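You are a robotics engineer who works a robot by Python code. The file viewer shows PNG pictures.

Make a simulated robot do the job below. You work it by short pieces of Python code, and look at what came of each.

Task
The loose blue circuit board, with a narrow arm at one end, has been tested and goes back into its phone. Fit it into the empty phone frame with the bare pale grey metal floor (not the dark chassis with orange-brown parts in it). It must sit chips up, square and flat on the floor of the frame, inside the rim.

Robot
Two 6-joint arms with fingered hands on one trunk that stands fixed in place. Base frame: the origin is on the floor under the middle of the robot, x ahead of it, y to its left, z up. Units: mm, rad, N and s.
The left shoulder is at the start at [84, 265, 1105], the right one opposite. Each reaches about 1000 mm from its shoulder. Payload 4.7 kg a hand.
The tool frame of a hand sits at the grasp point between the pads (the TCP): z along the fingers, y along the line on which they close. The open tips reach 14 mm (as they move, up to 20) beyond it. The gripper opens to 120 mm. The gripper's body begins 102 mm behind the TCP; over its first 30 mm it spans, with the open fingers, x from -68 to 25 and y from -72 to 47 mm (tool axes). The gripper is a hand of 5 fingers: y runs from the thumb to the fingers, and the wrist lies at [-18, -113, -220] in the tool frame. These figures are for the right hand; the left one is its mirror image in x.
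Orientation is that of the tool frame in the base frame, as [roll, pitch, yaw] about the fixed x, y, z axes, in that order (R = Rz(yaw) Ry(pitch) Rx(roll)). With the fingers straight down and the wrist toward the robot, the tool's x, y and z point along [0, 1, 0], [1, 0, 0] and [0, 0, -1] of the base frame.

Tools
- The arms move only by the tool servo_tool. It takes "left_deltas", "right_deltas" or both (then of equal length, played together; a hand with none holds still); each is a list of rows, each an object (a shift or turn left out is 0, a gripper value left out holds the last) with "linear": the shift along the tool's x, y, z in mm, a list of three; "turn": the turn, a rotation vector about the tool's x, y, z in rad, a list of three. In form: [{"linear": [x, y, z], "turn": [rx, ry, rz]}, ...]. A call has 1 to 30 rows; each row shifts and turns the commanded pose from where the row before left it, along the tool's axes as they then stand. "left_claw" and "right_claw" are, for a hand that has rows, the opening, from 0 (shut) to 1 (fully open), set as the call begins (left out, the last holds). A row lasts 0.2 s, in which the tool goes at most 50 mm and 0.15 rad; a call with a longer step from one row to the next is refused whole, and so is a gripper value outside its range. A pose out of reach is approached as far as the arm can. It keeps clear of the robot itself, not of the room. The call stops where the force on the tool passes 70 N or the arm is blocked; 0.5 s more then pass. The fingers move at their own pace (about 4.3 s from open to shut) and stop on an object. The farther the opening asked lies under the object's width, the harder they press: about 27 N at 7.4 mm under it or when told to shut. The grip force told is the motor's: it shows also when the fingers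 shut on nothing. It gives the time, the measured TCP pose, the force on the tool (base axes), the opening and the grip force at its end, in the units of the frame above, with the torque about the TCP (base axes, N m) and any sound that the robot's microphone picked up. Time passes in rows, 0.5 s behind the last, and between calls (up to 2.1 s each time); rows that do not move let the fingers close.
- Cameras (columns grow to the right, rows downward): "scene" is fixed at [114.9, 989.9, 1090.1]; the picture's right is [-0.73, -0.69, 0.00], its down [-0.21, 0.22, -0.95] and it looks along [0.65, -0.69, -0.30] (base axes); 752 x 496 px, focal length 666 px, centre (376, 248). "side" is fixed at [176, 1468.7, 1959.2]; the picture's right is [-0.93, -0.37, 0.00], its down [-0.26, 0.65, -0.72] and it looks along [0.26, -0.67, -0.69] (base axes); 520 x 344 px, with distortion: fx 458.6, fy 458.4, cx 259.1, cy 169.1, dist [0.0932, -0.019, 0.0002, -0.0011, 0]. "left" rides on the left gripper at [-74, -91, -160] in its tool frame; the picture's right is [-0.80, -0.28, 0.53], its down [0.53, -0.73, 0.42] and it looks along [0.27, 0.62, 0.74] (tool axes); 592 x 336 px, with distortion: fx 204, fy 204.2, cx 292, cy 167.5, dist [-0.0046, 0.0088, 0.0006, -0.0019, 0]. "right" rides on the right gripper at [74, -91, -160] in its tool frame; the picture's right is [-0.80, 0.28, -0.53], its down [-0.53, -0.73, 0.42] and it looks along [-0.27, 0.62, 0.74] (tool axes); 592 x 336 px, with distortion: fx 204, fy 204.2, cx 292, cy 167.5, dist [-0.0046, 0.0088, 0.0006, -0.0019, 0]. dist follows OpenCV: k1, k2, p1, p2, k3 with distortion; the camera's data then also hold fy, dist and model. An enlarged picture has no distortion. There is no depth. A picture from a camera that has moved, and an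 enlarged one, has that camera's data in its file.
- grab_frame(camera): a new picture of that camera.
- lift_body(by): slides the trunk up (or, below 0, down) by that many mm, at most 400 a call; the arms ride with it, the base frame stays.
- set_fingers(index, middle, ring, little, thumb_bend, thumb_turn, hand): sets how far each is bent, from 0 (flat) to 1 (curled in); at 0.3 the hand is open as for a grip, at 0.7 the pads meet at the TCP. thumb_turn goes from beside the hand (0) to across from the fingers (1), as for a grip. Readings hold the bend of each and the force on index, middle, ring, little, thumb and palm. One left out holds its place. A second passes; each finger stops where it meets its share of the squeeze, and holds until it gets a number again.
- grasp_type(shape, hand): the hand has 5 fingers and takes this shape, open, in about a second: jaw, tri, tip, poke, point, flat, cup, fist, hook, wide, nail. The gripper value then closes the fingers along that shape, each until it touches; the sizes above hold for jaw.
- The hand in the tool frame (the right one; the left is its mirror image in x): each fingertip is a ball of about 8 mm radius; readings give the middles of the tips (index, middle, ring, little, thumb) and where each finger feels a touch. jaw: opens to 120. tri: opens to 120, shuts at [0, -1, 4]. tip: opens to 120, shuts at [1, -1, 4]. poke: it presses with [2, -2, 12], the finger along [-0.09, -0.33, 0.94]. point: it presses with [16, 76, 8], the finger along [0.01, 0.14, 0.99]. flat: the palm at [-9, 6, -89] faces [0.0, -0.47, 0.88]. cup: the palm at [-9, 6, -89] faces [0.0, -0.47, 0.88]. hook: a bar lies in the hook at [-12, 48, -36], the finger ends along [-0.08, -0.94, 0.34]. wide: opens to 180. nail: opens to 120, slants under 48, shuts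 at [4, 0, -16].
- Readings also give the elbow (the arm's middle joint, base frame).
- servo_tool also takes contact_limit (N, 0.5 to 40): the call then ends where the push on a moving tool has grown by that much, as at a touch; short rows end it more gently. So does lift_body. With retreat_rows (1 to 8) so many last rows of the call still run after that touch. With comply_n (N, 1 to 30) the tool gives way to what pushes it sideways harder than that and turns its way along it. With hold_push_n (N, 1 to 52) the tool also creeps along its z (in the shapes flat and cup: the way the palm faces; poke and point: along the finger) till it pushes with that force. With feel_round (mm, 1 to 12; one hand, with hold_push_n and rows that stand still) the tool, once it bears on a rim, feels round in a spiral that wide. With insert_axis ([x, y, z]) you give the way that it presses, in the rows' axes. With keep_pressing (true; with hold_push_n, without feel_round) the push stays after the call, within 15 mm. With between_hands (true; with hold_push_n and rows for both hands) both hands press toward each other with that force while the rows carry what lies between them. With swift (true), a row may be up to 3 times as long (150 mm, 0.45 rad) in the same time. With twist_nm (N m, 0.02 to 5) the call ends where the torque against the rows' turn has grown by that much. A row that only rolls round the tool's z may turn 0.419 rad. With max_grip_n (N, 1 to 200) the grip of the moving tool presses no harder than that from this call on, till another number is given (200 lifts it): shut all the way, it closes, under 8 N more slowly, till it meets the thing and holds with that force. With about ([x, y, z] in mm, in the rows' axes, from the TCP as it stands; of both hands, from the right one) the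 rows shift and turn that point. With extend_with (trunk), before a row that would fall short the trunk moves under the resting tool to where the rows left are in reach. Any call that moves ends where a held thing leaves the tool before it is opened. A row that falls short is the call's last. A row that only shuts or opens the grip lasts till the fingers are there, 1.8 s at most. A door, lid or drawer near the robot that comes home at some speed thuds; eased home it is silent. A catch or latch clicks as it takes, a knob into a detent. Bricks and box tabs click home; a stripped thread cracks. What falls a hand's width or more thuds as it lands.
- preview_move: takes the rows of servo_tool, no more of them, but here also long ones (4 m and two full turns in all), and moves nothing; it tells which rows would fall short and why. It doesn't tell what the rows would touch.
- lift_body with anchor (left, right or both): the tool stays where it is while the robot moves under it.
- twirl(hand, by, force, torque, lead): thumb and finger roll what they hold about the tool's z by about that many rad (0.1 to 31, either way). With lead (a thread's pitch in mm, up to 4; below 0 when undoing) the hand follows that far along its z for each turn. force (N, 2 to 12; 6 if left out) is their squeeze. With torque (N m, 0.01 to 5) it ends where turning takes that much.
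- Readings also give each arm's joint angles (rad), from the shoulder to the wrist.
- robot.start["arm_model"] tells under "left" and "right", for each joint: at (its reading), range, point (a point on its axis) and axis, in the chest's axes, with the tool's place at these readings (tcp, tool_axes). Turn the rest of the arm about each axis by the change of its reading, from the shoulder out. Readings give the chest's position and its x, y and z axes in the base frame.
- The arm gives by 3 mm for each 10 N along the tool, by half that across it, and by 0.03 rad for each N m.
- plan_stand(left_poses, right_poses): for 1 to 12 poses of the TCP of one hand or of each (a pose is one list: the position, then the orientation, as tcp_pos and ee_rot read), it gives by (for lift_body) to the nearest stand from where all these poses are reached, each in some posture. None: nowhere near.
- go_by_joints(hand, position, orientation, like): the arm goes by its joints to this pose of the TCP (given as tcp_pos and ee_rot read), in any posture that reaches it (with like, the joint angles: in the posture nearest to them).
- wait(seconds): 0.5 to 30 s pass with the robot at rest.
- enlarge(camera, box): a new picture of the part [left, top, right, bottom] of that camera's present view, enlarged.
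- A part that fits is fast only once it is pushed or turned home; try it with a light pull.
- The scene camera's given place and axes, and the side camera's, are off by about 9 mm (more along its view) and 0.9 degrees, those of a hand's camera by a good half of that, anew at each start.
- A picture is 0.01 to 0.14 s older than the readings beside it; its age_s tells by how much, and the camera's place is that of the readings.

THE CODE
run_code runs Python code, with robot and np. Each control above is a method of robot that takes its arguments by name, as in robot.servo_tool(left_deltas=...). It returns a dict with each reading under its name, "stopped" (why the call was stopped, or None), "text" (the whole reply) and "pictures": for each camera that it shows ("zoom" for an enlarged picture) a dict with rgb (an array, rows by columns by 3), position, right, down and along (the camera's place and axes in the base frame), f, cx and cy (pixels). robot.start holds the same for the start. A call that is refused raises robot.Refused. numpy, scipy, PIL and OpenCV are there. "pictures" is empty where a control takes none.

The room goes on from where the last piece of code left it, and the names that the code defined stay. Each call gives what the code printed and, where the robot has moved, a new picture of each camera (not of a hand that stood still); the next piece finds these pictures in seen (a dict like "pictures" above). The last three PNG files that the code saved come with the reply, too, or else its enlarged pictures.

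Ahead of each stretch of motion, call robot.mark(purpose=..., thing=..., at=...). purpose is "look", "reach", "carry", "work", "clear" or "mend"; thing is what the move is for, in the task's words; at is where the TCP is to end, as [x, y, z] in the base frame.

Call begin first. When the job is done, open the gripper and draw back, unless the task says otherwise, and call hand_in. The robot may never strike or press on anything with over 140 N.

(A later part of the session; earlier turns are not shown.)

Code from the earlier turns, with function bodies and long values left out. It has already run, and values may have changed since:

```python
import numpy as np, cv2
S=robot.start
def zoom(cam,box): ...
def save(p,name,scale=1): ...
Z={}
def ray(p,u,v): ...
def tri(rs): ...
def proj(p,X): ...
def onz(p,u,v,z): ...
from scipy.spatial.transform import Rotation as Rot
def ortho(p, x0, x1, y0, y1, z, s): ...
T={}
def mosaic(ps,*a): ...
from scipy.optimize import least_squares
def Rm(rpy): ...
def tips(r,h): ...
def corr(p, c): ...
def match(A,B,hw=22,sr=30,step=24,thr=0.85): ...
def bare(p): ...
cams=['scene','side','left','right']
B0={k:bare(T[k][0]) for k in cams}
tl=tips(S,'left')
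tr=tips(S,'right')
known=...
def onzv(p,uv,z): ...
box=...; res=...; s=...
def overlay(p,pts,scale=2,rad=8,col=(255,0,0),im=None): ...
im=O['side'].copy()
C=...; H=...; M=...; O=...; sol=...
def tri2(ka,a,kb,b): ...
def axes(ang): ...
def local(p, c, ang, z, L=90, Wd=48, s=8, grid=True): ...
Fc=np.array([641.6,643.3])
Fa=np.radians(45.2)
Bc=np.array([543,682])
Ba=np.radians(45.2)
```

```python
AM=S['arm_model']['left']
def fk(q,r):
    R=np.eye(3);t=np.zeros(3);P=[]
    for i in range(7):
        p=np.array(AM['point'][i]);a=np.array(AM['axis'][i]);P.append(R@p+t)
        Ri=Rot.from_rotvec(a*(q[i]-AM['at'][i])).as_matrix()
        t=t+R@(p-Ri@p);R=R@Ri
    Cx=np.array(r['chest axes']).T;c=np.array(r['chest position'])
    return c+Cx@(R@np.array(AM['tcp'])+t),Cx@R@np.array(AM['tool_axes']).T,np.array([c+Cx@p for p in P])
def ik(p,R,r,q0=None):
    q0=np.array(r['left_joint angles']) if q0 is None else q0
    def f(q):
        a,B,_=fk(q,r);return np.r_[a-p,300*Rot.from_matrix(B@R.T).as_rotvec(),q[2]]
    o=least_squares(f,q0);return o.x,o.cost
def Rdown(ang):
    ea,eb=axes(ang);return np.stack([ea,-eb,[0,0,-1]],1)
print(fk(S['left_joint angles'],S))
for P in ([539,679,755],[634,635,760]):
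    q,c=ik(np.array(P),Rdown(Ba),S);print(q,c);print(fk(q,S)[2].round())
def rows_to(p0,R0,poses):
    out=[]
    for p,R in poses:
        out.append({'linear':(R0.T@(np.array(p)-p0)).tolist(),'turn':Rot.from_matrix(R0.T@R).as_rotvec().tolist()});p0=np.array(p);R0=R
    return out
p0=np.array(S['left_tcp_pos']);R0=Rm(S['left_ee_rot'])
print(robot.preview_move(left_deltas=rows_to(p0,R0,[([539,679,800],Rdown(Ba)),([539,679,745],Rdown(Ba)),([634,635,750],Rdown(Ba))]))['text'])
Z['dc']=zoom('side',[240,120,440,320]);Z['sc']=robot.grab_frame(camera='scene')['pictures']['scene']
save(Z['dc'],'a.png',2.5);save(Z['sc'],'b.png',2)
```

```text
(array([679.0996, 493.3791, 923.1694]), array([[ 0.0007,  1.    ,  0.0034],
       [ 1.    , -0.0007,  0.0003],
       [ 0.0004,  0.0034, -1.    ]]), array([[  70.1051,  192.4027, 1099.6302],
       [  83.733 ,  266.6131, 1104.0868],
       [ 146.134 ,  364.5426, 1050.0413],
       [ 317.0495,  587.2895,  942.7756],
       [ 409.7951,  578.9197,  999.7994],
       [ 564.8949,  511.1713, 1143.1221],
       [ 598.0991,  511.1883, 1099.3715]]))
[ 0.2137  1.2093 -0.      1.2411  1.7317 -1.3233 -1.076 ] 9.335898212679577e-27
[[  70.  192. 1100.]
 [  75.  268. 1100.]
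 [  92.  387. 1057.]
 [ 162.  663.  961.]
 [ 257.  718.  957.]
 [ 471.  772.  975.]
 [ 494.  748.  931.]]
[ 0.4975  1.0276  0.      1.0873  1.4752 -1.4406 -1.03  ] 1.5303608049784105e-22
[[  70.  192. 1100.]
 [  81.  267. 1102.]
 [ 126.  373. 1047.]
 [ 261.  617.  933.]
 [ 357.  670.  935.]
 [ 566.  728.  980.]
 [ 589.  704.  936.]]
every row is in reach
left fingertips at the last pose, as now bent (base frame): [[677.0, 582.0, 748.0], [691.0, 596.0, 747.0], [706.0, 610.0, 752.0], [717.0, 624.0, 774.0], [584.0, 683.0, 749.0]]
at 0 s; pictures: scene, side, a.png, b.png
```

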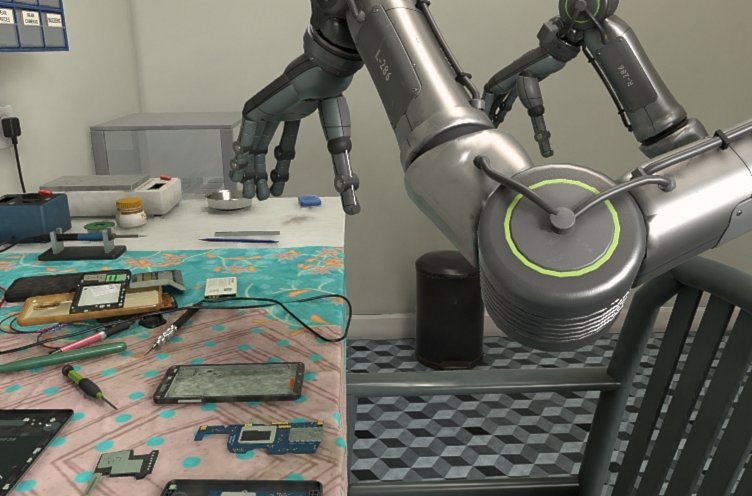

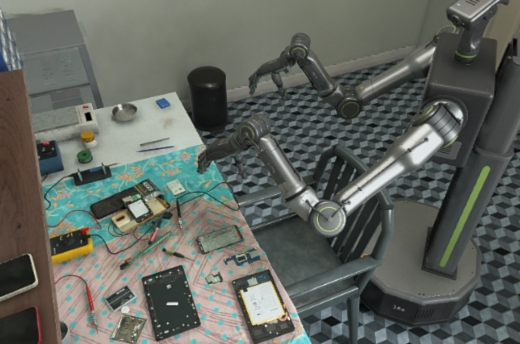

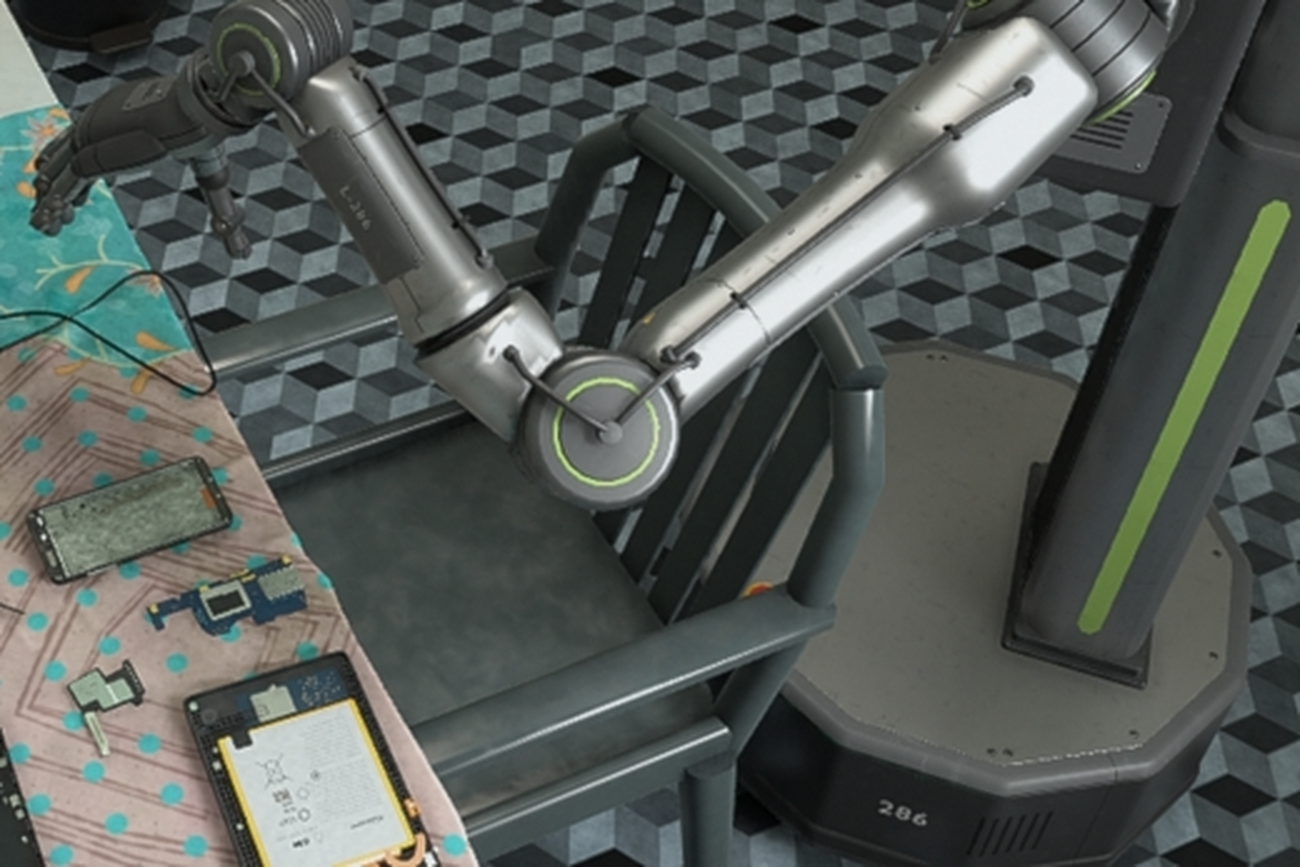

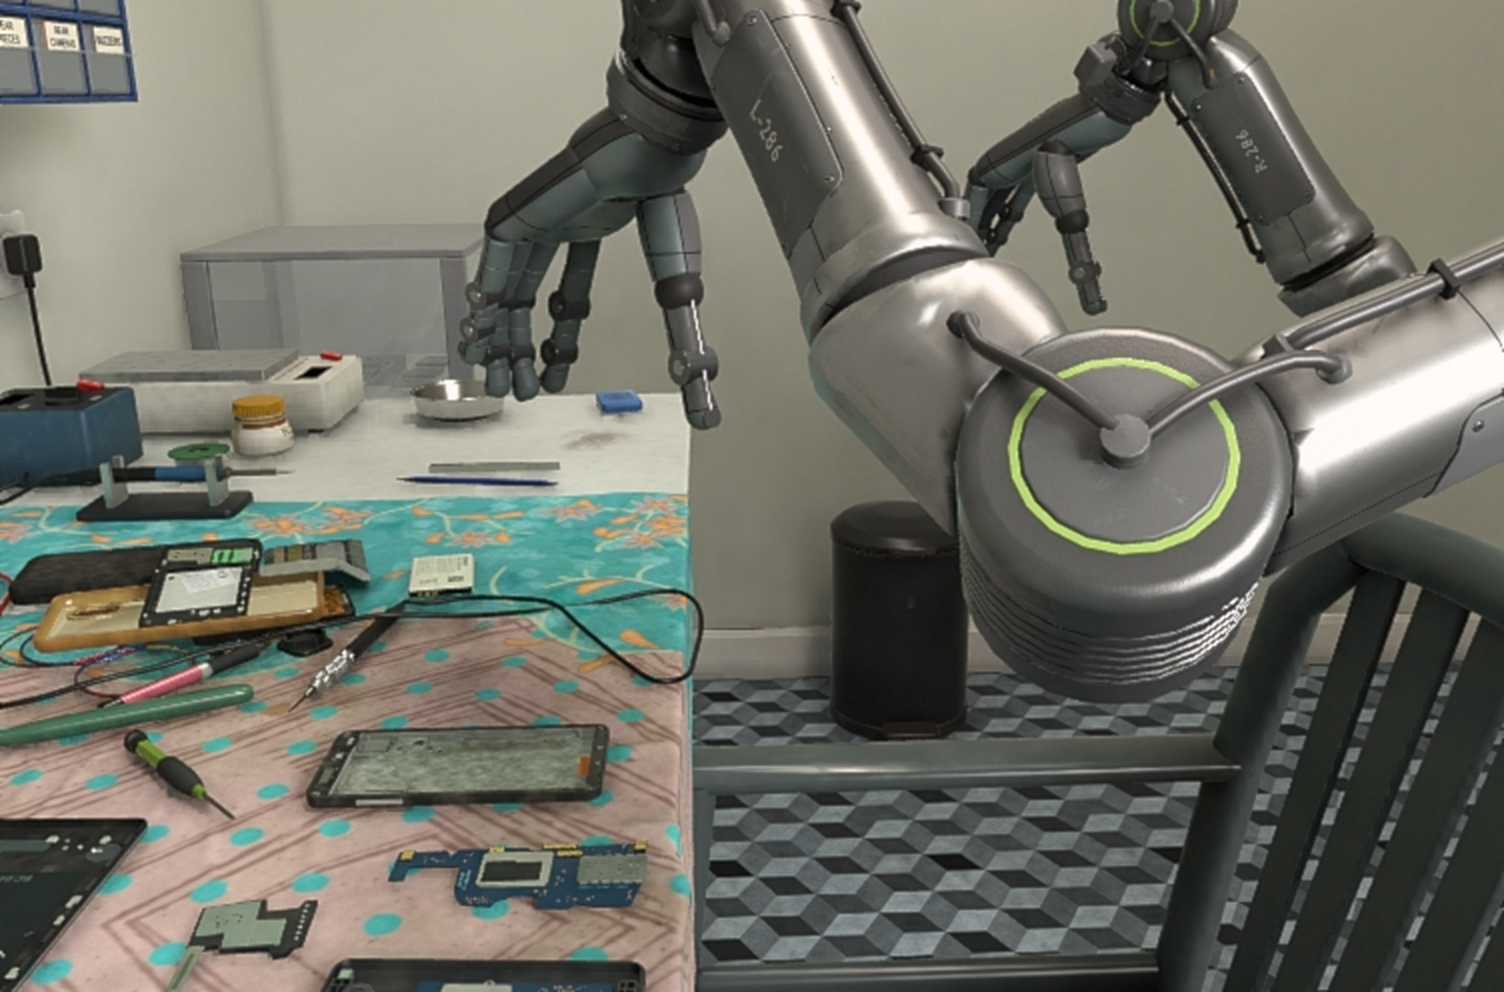

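```python
Z['sf2']=zoom('scene',[148,345,263,421]);Z['lf']=zoom('left',[236,280,335,336])
def best_z(p,q,c,ang,L,Wd,zs):
    out=[]
    for z in zs:
        def ft(p,e):
            g=cv2.cvtColor(local(p,c,ang,z,L+e,Wd,6,False),cv2.COLOR_RGB2GRAY).astype(np.float32);return cv2.GaussianBlur(g,(0,0),2)-cv2.GaussianBlur(g,(0,0),12)
        out.append(cv2.matchTemplate(ft(p,1),ft(q,0),cv2.TM_CCOEFF_NORMED).max())
    i=np.argmax(out);return round(zs[i],2),round(float(out[i]),2)
ea,eb=axes(Fa)
zs=np.arange(747,758,0.1)
for a,b in [(-45,10),(-45,-10),(-20,10),(-20,-10),(5,10),(40,5),(-25,50),(20,50),(0,-60)]:
    print(a,b,best_z(corr(Z['sf'],C['scene']),corr(Z['df'],C['side']),Fc+a*ea[:2]+b*eb[:2],Fa,10,8,zs))
for a,b,L,w in [(-40,0,10,6),(3,-6,10,5),(15,21,6,2.5),(42,-12,6,3),(-28,22,9,2.5),(25,5,3,6),(-49,21,2,4),(0,38,25,5),(0,-32,40,6)]:
    print('board',a,b,best_z(corr(Z['sb'],C['scene']),corr(Z['db'],C['side']),Bc+a*ea[:2]+b*eb[:2],Fa,L,w,zs))
save(Z['sf2'],'a.png',2);save(Z['lf'],'b.png',2);save(local(corr(Z['lf'],C['left']),Fc,Fa,753.2),'c.png')
```

```text
-45 10 (np.float64(752.7), 0.98)
-45 -10 (np.float64(752.7), 0.98)
-20 10 (np.float64(752.7), 0.98)
-20 -10 (np.float64(752.7), 0.98)
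5 10 (np.float64(752.7), 0.98)
40 5 (np.float64(752.7), 0.98)
-25 50 (np.float64(749.8), 0.99)
20 50 (np.float64(749.6), 0.93)
0 -60 (np.float64(749.4), 0.98)
board -40 0 (np.float64(753.1), 0.98)
board 3 -6 (np.float64(753.1), 1.0)
board 15 21 (np.float64(752.0), 0.92)
board 42 -12 (np.float64(751.9), 0.95)
board -28 22 (np.float64(751.9), 0.96)
board 25 5 (np.float64(751.9), 0.96)
board -49 21 (np.float64(751.8), 0.95)
board 0 38 (np.float64(749.7), 0.98)
board 0 -32 (np.float64(749.5), 0.99)
at 0 s; pictures: a.png, b.png, c.png
```

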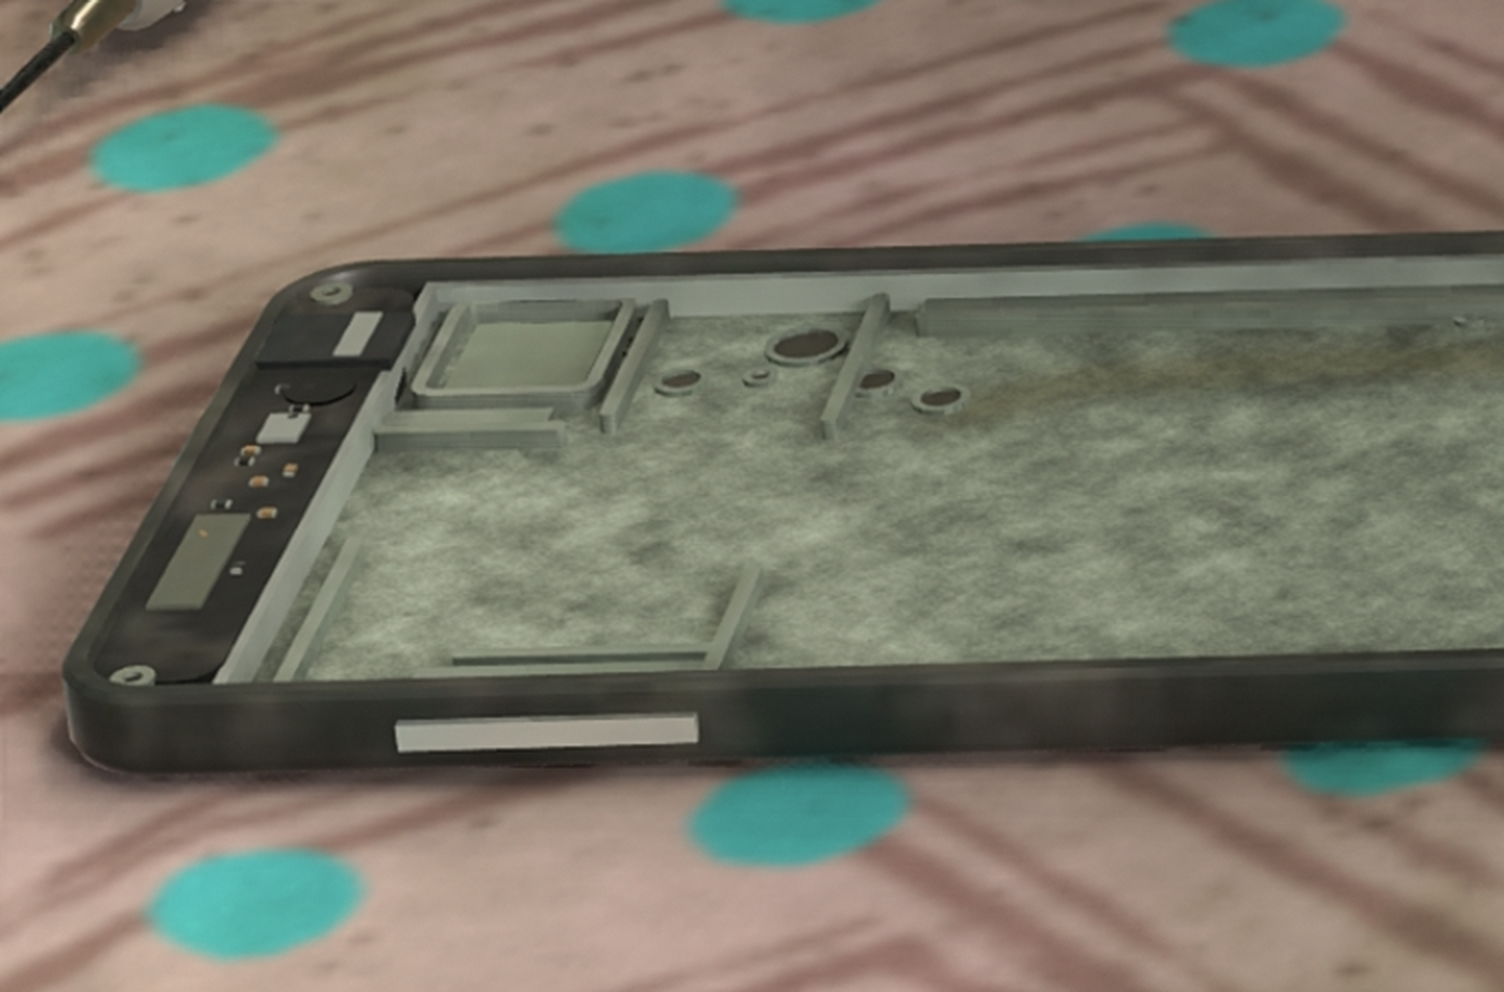

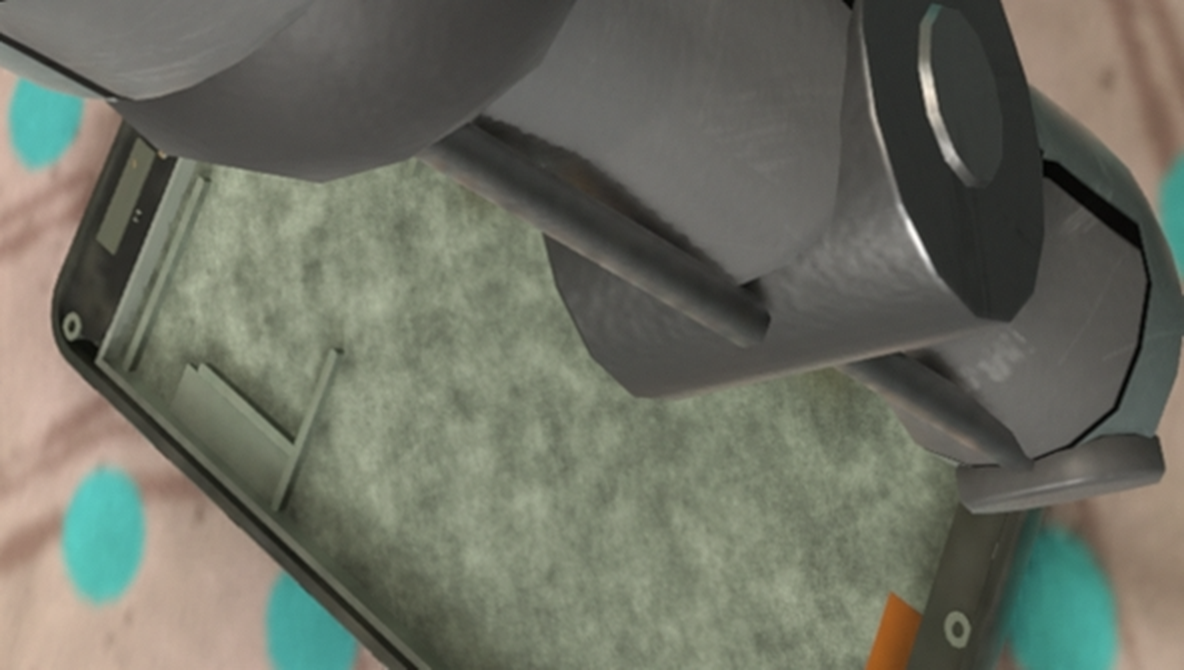

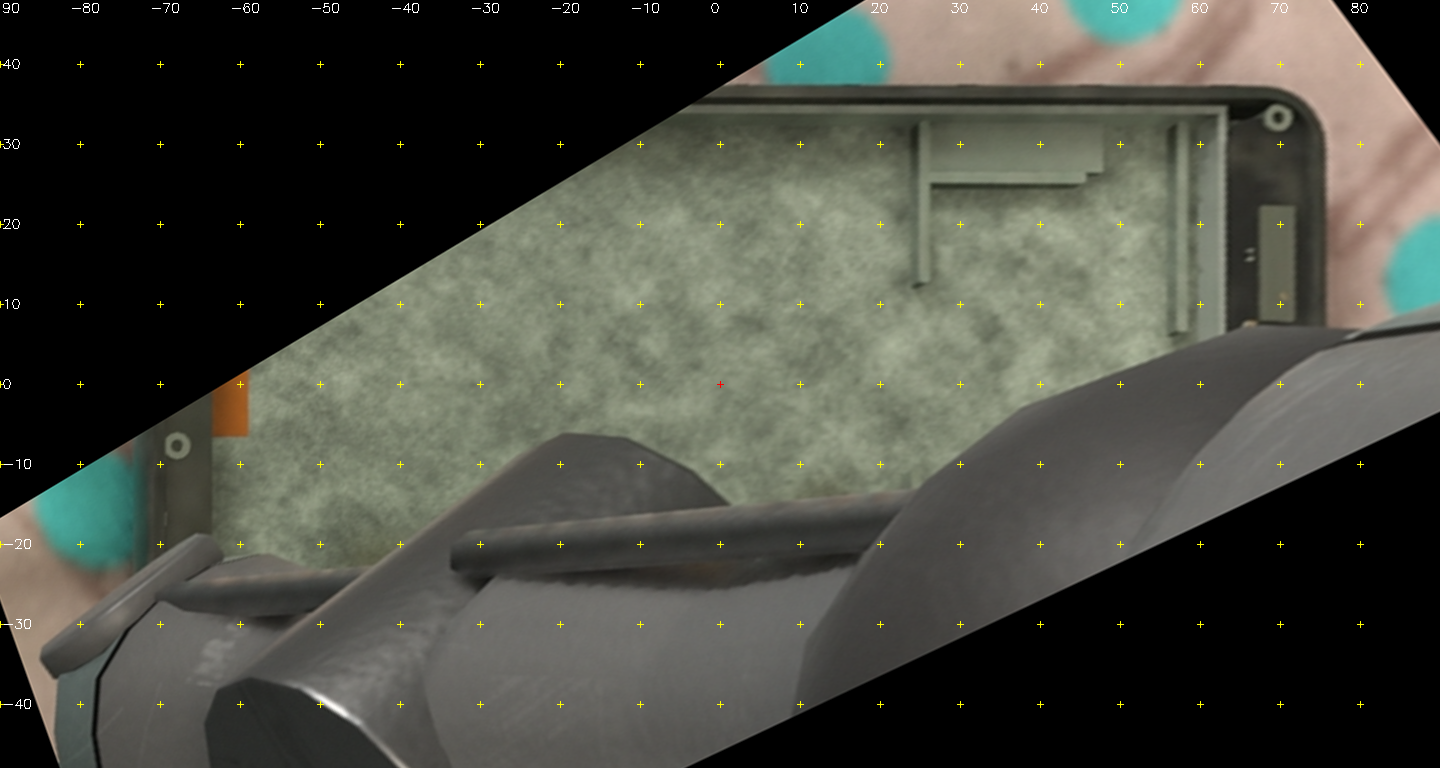

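```python
def pose(r): return np.array(r['left_tcp_pos'],float),Rm(r['left_ee_rot'])
def ease(t): return t*t*(3-2*t)
def bez(P,t):
    P=[np.array(p,float) for p in P]
    while len(P)>1: P=[a+(b-a)*t for a,b in zip(P,P[1:])]
    return P[0]
def path(p0,R0,ctrl,R1,n):
    w=Rot.from_matrix(R0.T@R1).as_rotvec()
    return rows_to(p0,R0,[(bez([p0]+ctrl,ease(i/n)),R0@Rot.from_rotvec(w*ease(i/n)).as_matrix()) for i in range(1,n+1)])
def show(r):
    print('\n'.join(l for l in r['text'].split('\n') if not l.startswith(('right_','chest axes','trunk'))))
G=Bc+(-2.0)*ea[:2]+(-0.3)*eb[:2]
Rg=Rdown(Ba+np.radians(0.4))
tgt=np.r_[G,785]-Rg@np.array([-4,0,0])
robot.mark(purpose='reach',thing='blue circuit board',at=tgt.tolist())
r=robot.grasp_type(shape='nail',hand='left');show(r)
p0,R0=pose(r)
r=robot.servo_tool(left_deltas=path(p0,R0,[tgt+[15,-20,90],tgt],Rg,14),left_claw=47/120);show(r)
print(tgt,tips(r,'left'))
```

```text
t: 0.9
left_tcp_pos: [682.4, 494.7, 918.5]
left_ee_rot: [-3.14, 0.003, 1.568]
left_wrist_force: [-0.3, 0.9, 0.2]
left_moment: [0.0, 0.01, -0.02]
left_width: 114.6
left_grasp_force: 0.1
left_shape: nail
left_bend: [0.3, 0.9, 0.94, 0.92, 0.31, 0.97]
left_finger forces: [0.1, 0.1, 0.1, 0.1, 0.0, 0.1]
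left_fingertips: [[-0.7, 68.3, 3.1], [10.8, -5.3, -49.9], [30.3, -6.9, -64.2], [43.4, -10.4, -66.5], [-0.8, -69.0, 1.7]]
left_joint angles: [0.658, 0.951, 0.0, 1.737, 0.894, -1.663, 0.311]
left_elbow: [316.9, 583.9, 942.7]
chest position: [5.1, 3.9, 1099.3]
t: 4.9
left_tcp_pos: [543.8, 682.6, 786.8]
left_ee_rot: [3.14, -0.001, 0.802]
left_wrist_force: [0.3, 0.1, 0.1]
left_moment: [0.01, 0.01, -0.02]
left_width: 46.8
left_grasp_force: 0.1
left_shape: nail
left_bend: [0.64, 0.93, 0.95, 0.96, 0.44, 1.0]
left_finger forces: [0.0, 0.0, 0.1, 0.0, 0.1, 0.0]
left_fingertips: [[-0.2, 32.3, -15.2], [9.9, -5.3, -54.8], [29.2, -8.1, -65.9], [42.4, -9.8, -72.9], [-1.9, -32.5, -17.1]]
left_joint angles: [0.22, 1.267, 0.0, 1.271, 1.772, -1.328, -1.028]
left_elbow: [160.0, 668.5, 985.4]
left joints allow a turn about the tool's z of: [0.698, -2.269]
chest position: [4.0, 3.0, 1100.4]
[544.6023 683.2274 785.    ] [[566.8485 660.0049 802.0512]
 [546.773  693.4218 841.6014]
 [558.1588 709.2447 852.7162]
 [566.1016 719.9169 859.7267]
 [519.0883 703.8373 803.8463]]
at 5 s; pictures: scene, left, side
```

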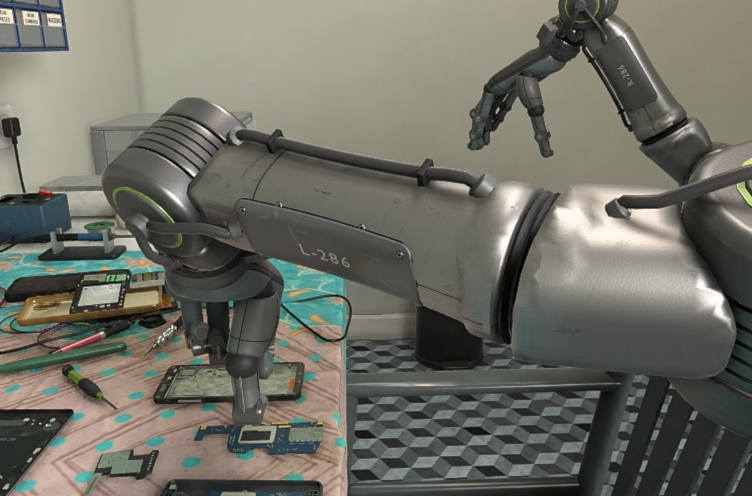

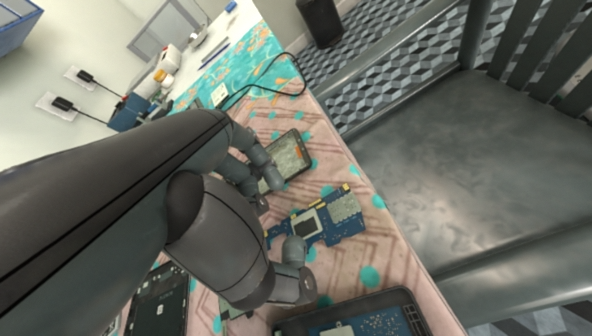

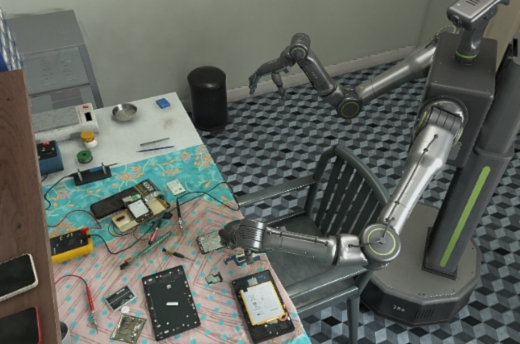

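```python
r1=r
Z['l2']=zoom('left',[225,150,375,310]);Z['s2']=zoom('scene',[190,360,335,460]);Z['d2']=zoom('side',[205,225,275,275])
Z['l2t']=zoom('left',[250,230,350,310]);Z['l2i']=zoom('left',[220,145,319,201])
t1=tips(r,'left')[[0,4]]
save(overlay(corr(Z['s2'],C['scene']),t1,rad=8.8),'a.png')
save(np.vstack([overlay(corr(Z['l2t'],C['left']),t1,rad=8.8),overlay(corr(Z['l2i'],C['left']),t1,rad=8.8)]),'b.png')
save(np.vstack([local(corr(Z['l2'],C['left']),Bc,Ba,751.9),local(corr(Z['db'],C['side']),Bc,Ba,751.9)]),'c.png')
```

```text
at 5 s; pictures: a.png, b.png, c.png
```

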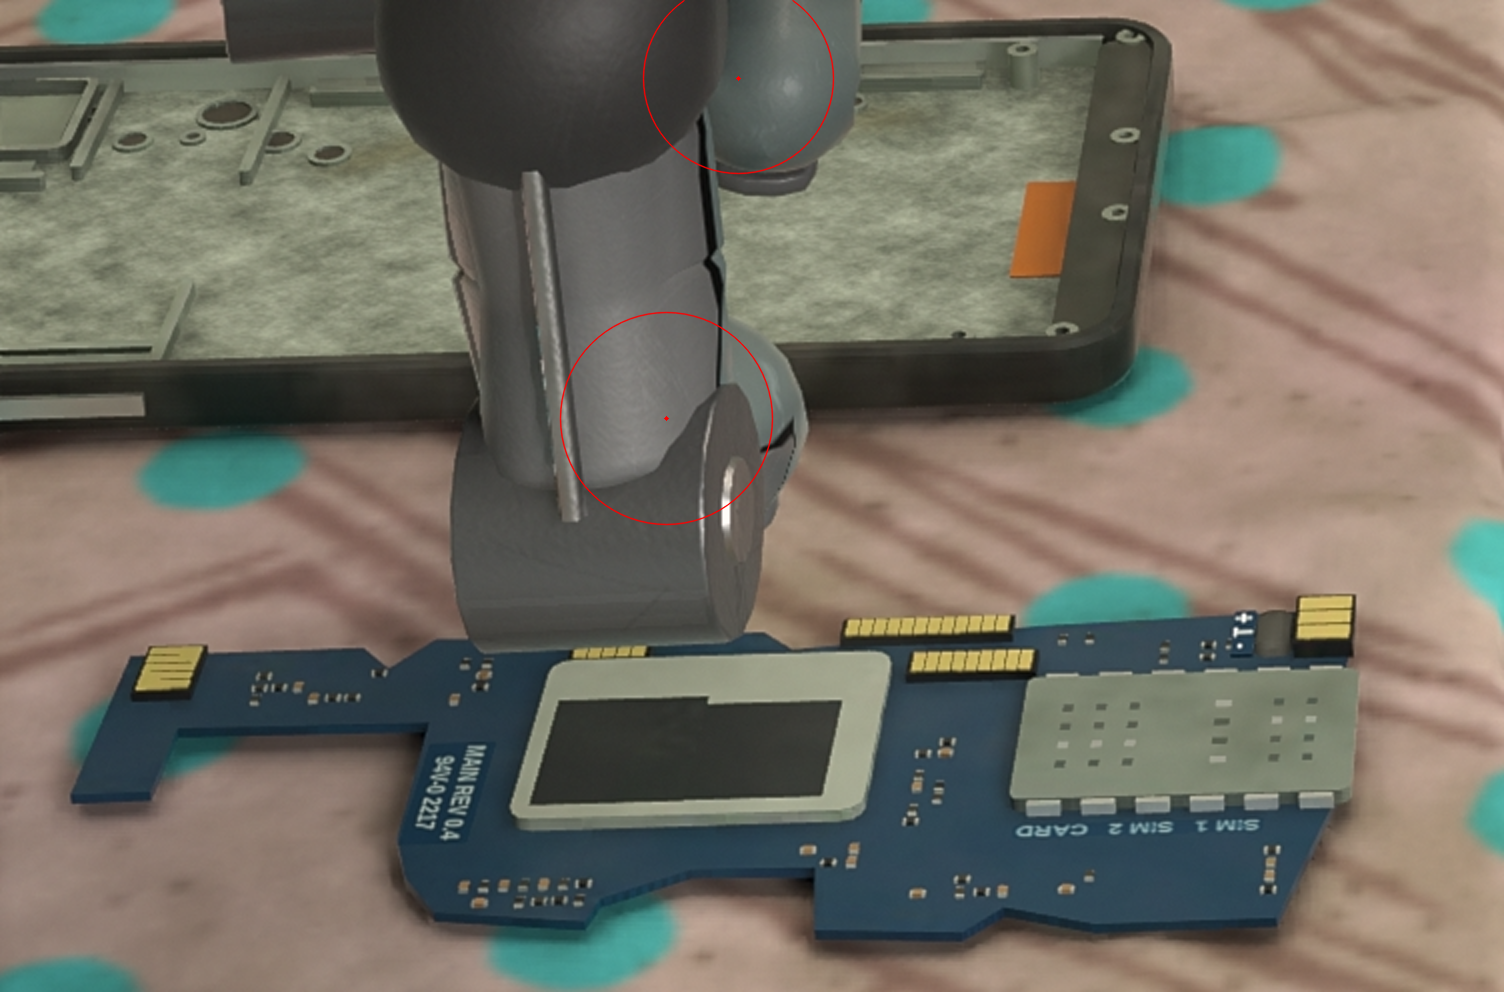

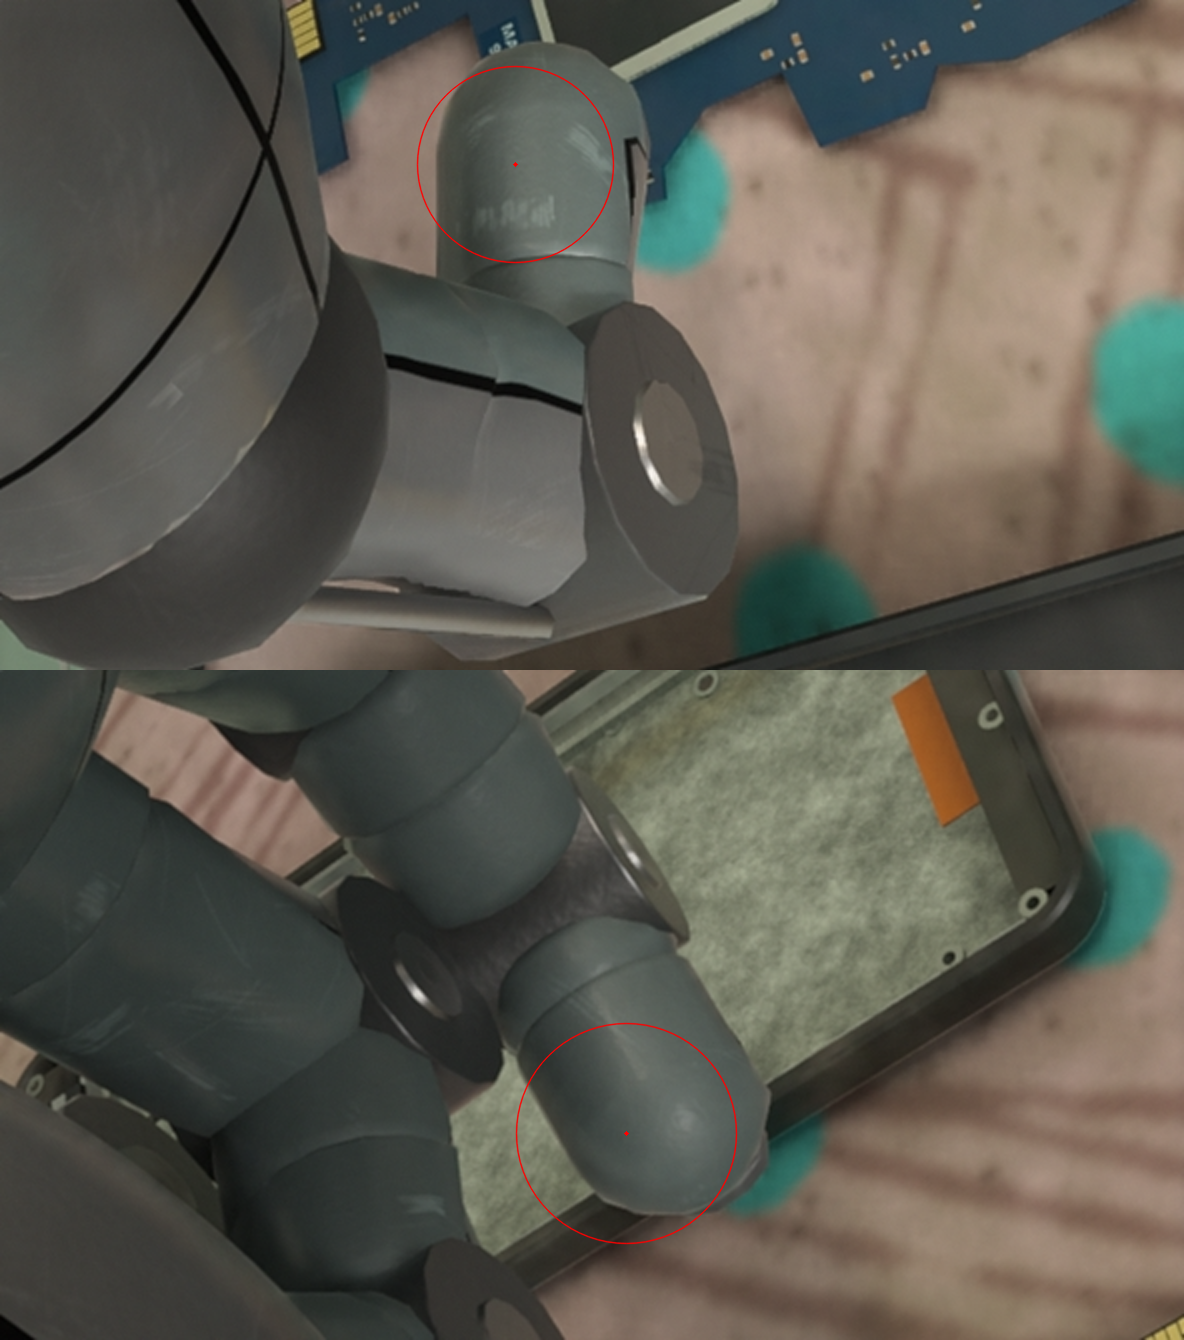

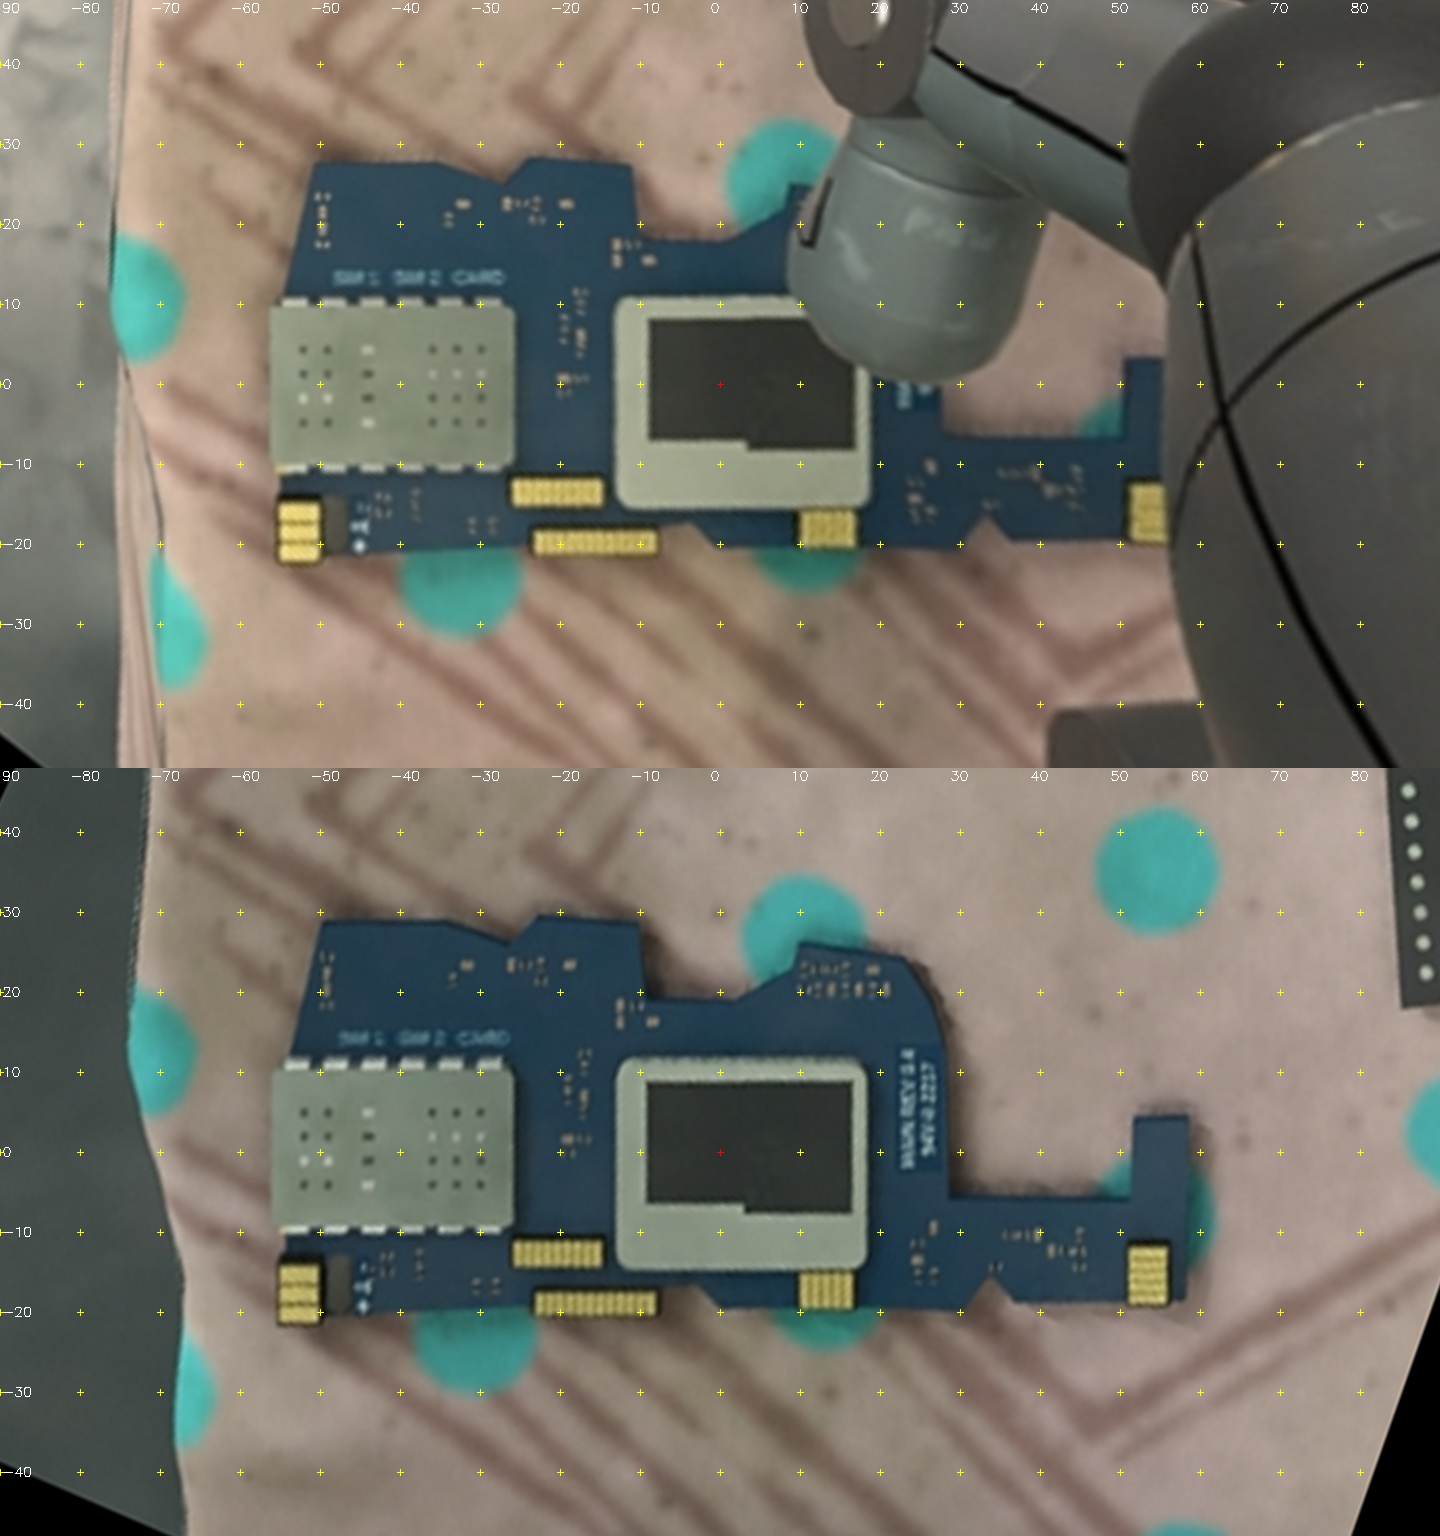

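```python
def ab(X,c=Bc): 
    d=np.array(X)-np.r_[c,0];return np.array([d@ea,d@eb,d[2]]).round(1)
def triK(obs):
    X,e=tri([ray(corr(Z[k],C[c]),u/2,v/2) for k,c,u,v in obs]);return X,np.round(e,2)
for n,o in [('thumb',[('s2','scene',702,418),('l2t','left',543,142)]),('index',[('s2','scene',768,80),('l2i','left',661,442)]),('IP',[('s2','scene',738,510),('l2t','left',668,441)]),('inail',[('s2','scene',765,187),('l2i','left',712,536)]),('notch',[('s2','scene',815,930),('l2t','left',821,146)])]:
    X,e=triK(o);print(n,ab(X),e,(Rm(r['left_ee_rot']).T@(X-r['left_tcp_pos'])).round(1))
print([ab(t) for t in t1])
Z['d2']=zoom('side',[205,215,285,275])
save(Z['d2'],'b.png',2)
ims=[local(corr(p,C['side']),Bc,Ba,757,130,130,4) for p in T['side']]
im=ims[3].copy();m=ims[5].sum(-1)>0;im[m]=ims[5][m]
save(im,'a.png')
```

```text
thumb [ -4.2  31.4 803.2] [0.06 0.06] [ -4.7 -31.6 -16.4]
index [ -1.6 -33.3 801.2] [0.22 0.22] [ -3.   33.1 -14.4]
IP [-11.2  58.4 810.2] [0.22 0.22] [-11.4 -58.7 -23.5]
inail [ -0.8 -27.8 793.7] [0.63 0.63] [-2.2 27.6 -6.8]
notch [-10.3  26.7 750.6] [0.46 0.46] [-11.  -27.1  36.1]
[array([  1.2, -32.4, 802.1]), array([ -1.4,  32.4, 803.8])]
at 5 s; pictures: b.png, a.png
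```

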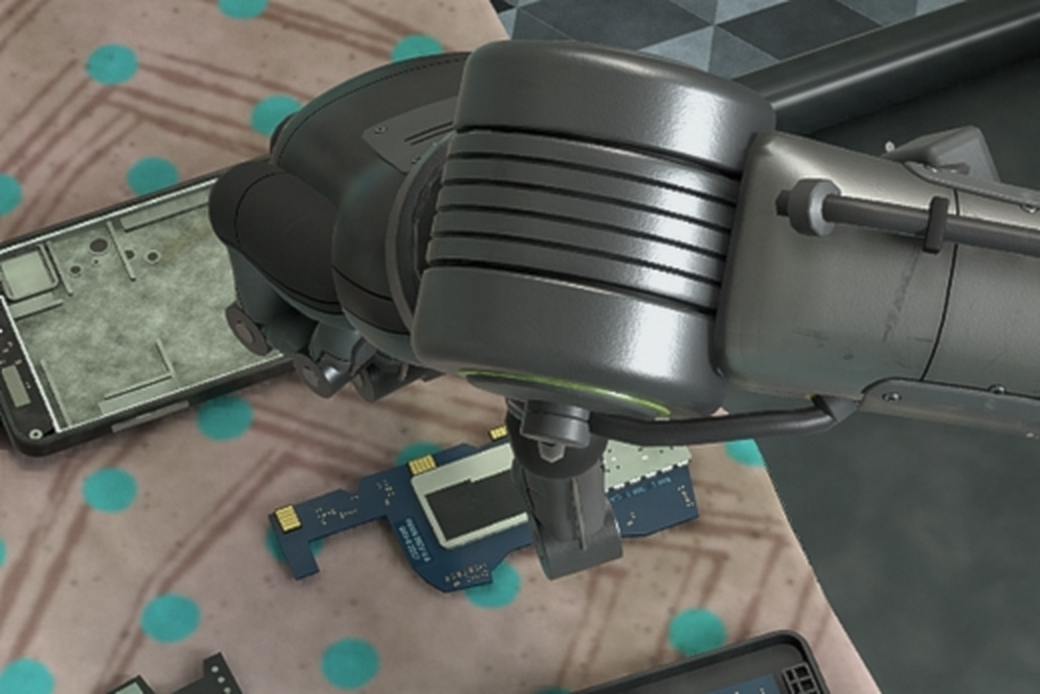

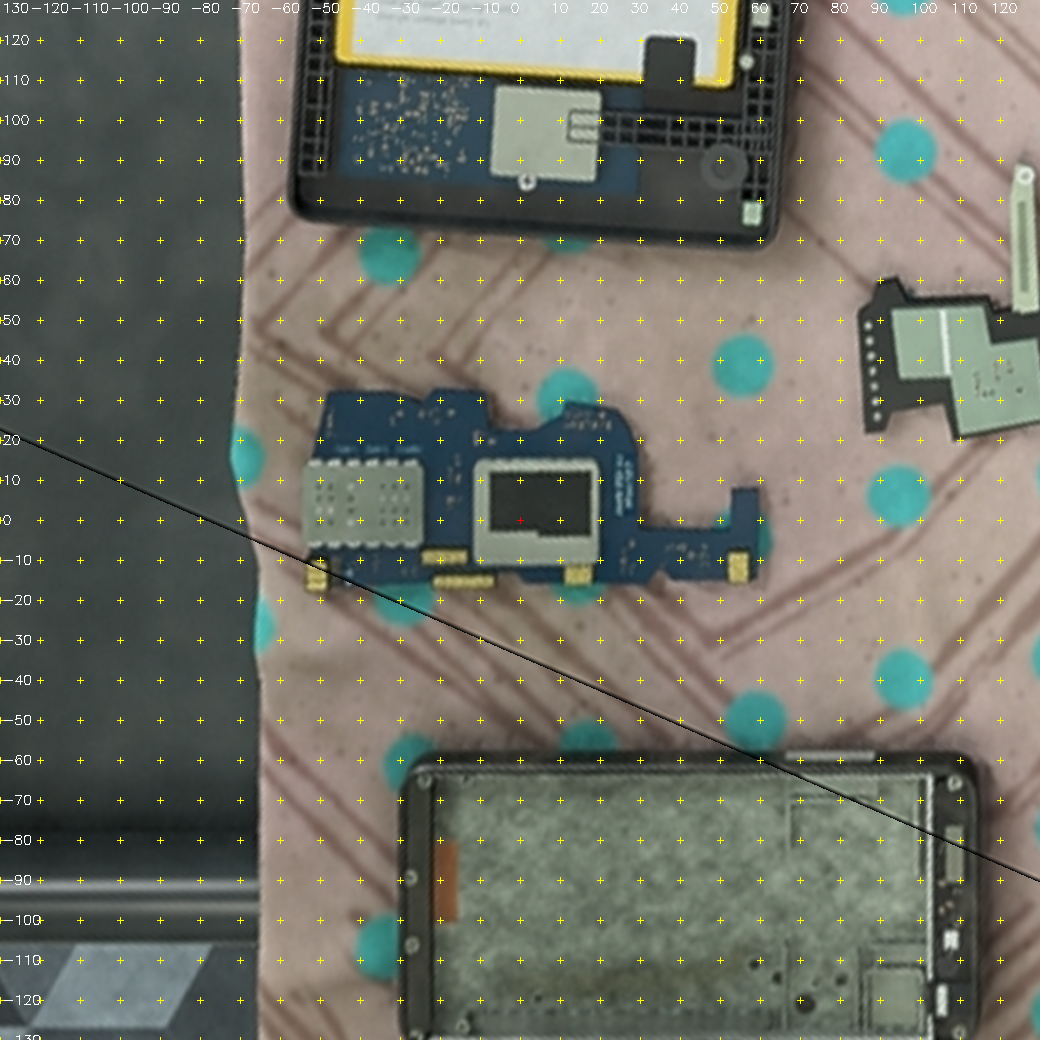

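```python
p0,R0=pose(r)
tgt=p0+1.8*ea;tgt[2]=748
robot.mark(purpose='reach',thing='blue circuit board',at=[tgt[0],tgt[1],743])
r=robot.servo_tool(left_deltas=path(p0,R0,[tgt+[0,0,15],tgt],R0,6));show(r)
print([ab(t) for t in tips(r,'left')[[0,4]]])
Z['l3']=zoom('left',[235,160,385,290]);Z['s3']=zoom('scene',[190,390,335,490])
save(Z['l3'],'a.png',2);save(Z['s3'],'b.png',2)
```

```text
t: 6.4
left_tcp_pos: [543.8, 684.1, 747.9]
left_ee_rot: [3.14, 0.001, 0.802]
left_wrist_force: [0.6, -0.5, 1.1]
left_moment: [0.01, -0.02, 0.01]
left_width: 46.8
left_grasp_force: 0.0
left_shape: nail
left_bend: [0.64, 0.93, 0.95, 0.96, 0.44, 1.0]
left_finger forces: [0.1, 0.0, 0.0, 0.0, 0.0, 0.0]
left_fingertips: [[-0.2, 32.3, -15.2], [9.9, -5.3, -54.8], [29.2, -8.1, -65.9], [42.4, -9.8, -72.9], [-1.9, -32.5, -17.1]]
left_joint angles: [0.218, 1.204, 0.0, 1.225, 1.724, -1.316, -1.079]
left_elbow: [166.0, 661.0, 961.4]
left joints allow a turn about the tool's z of: [0.873, -2.269]
chest position: [4.1, 3.1, 1100.4]
[array([  2.3, -31.4, 763.2]), array([ -0.3,  33.4, 765. ])]
at 6 s; pictures: scene, left, side, a.png, b.png
```

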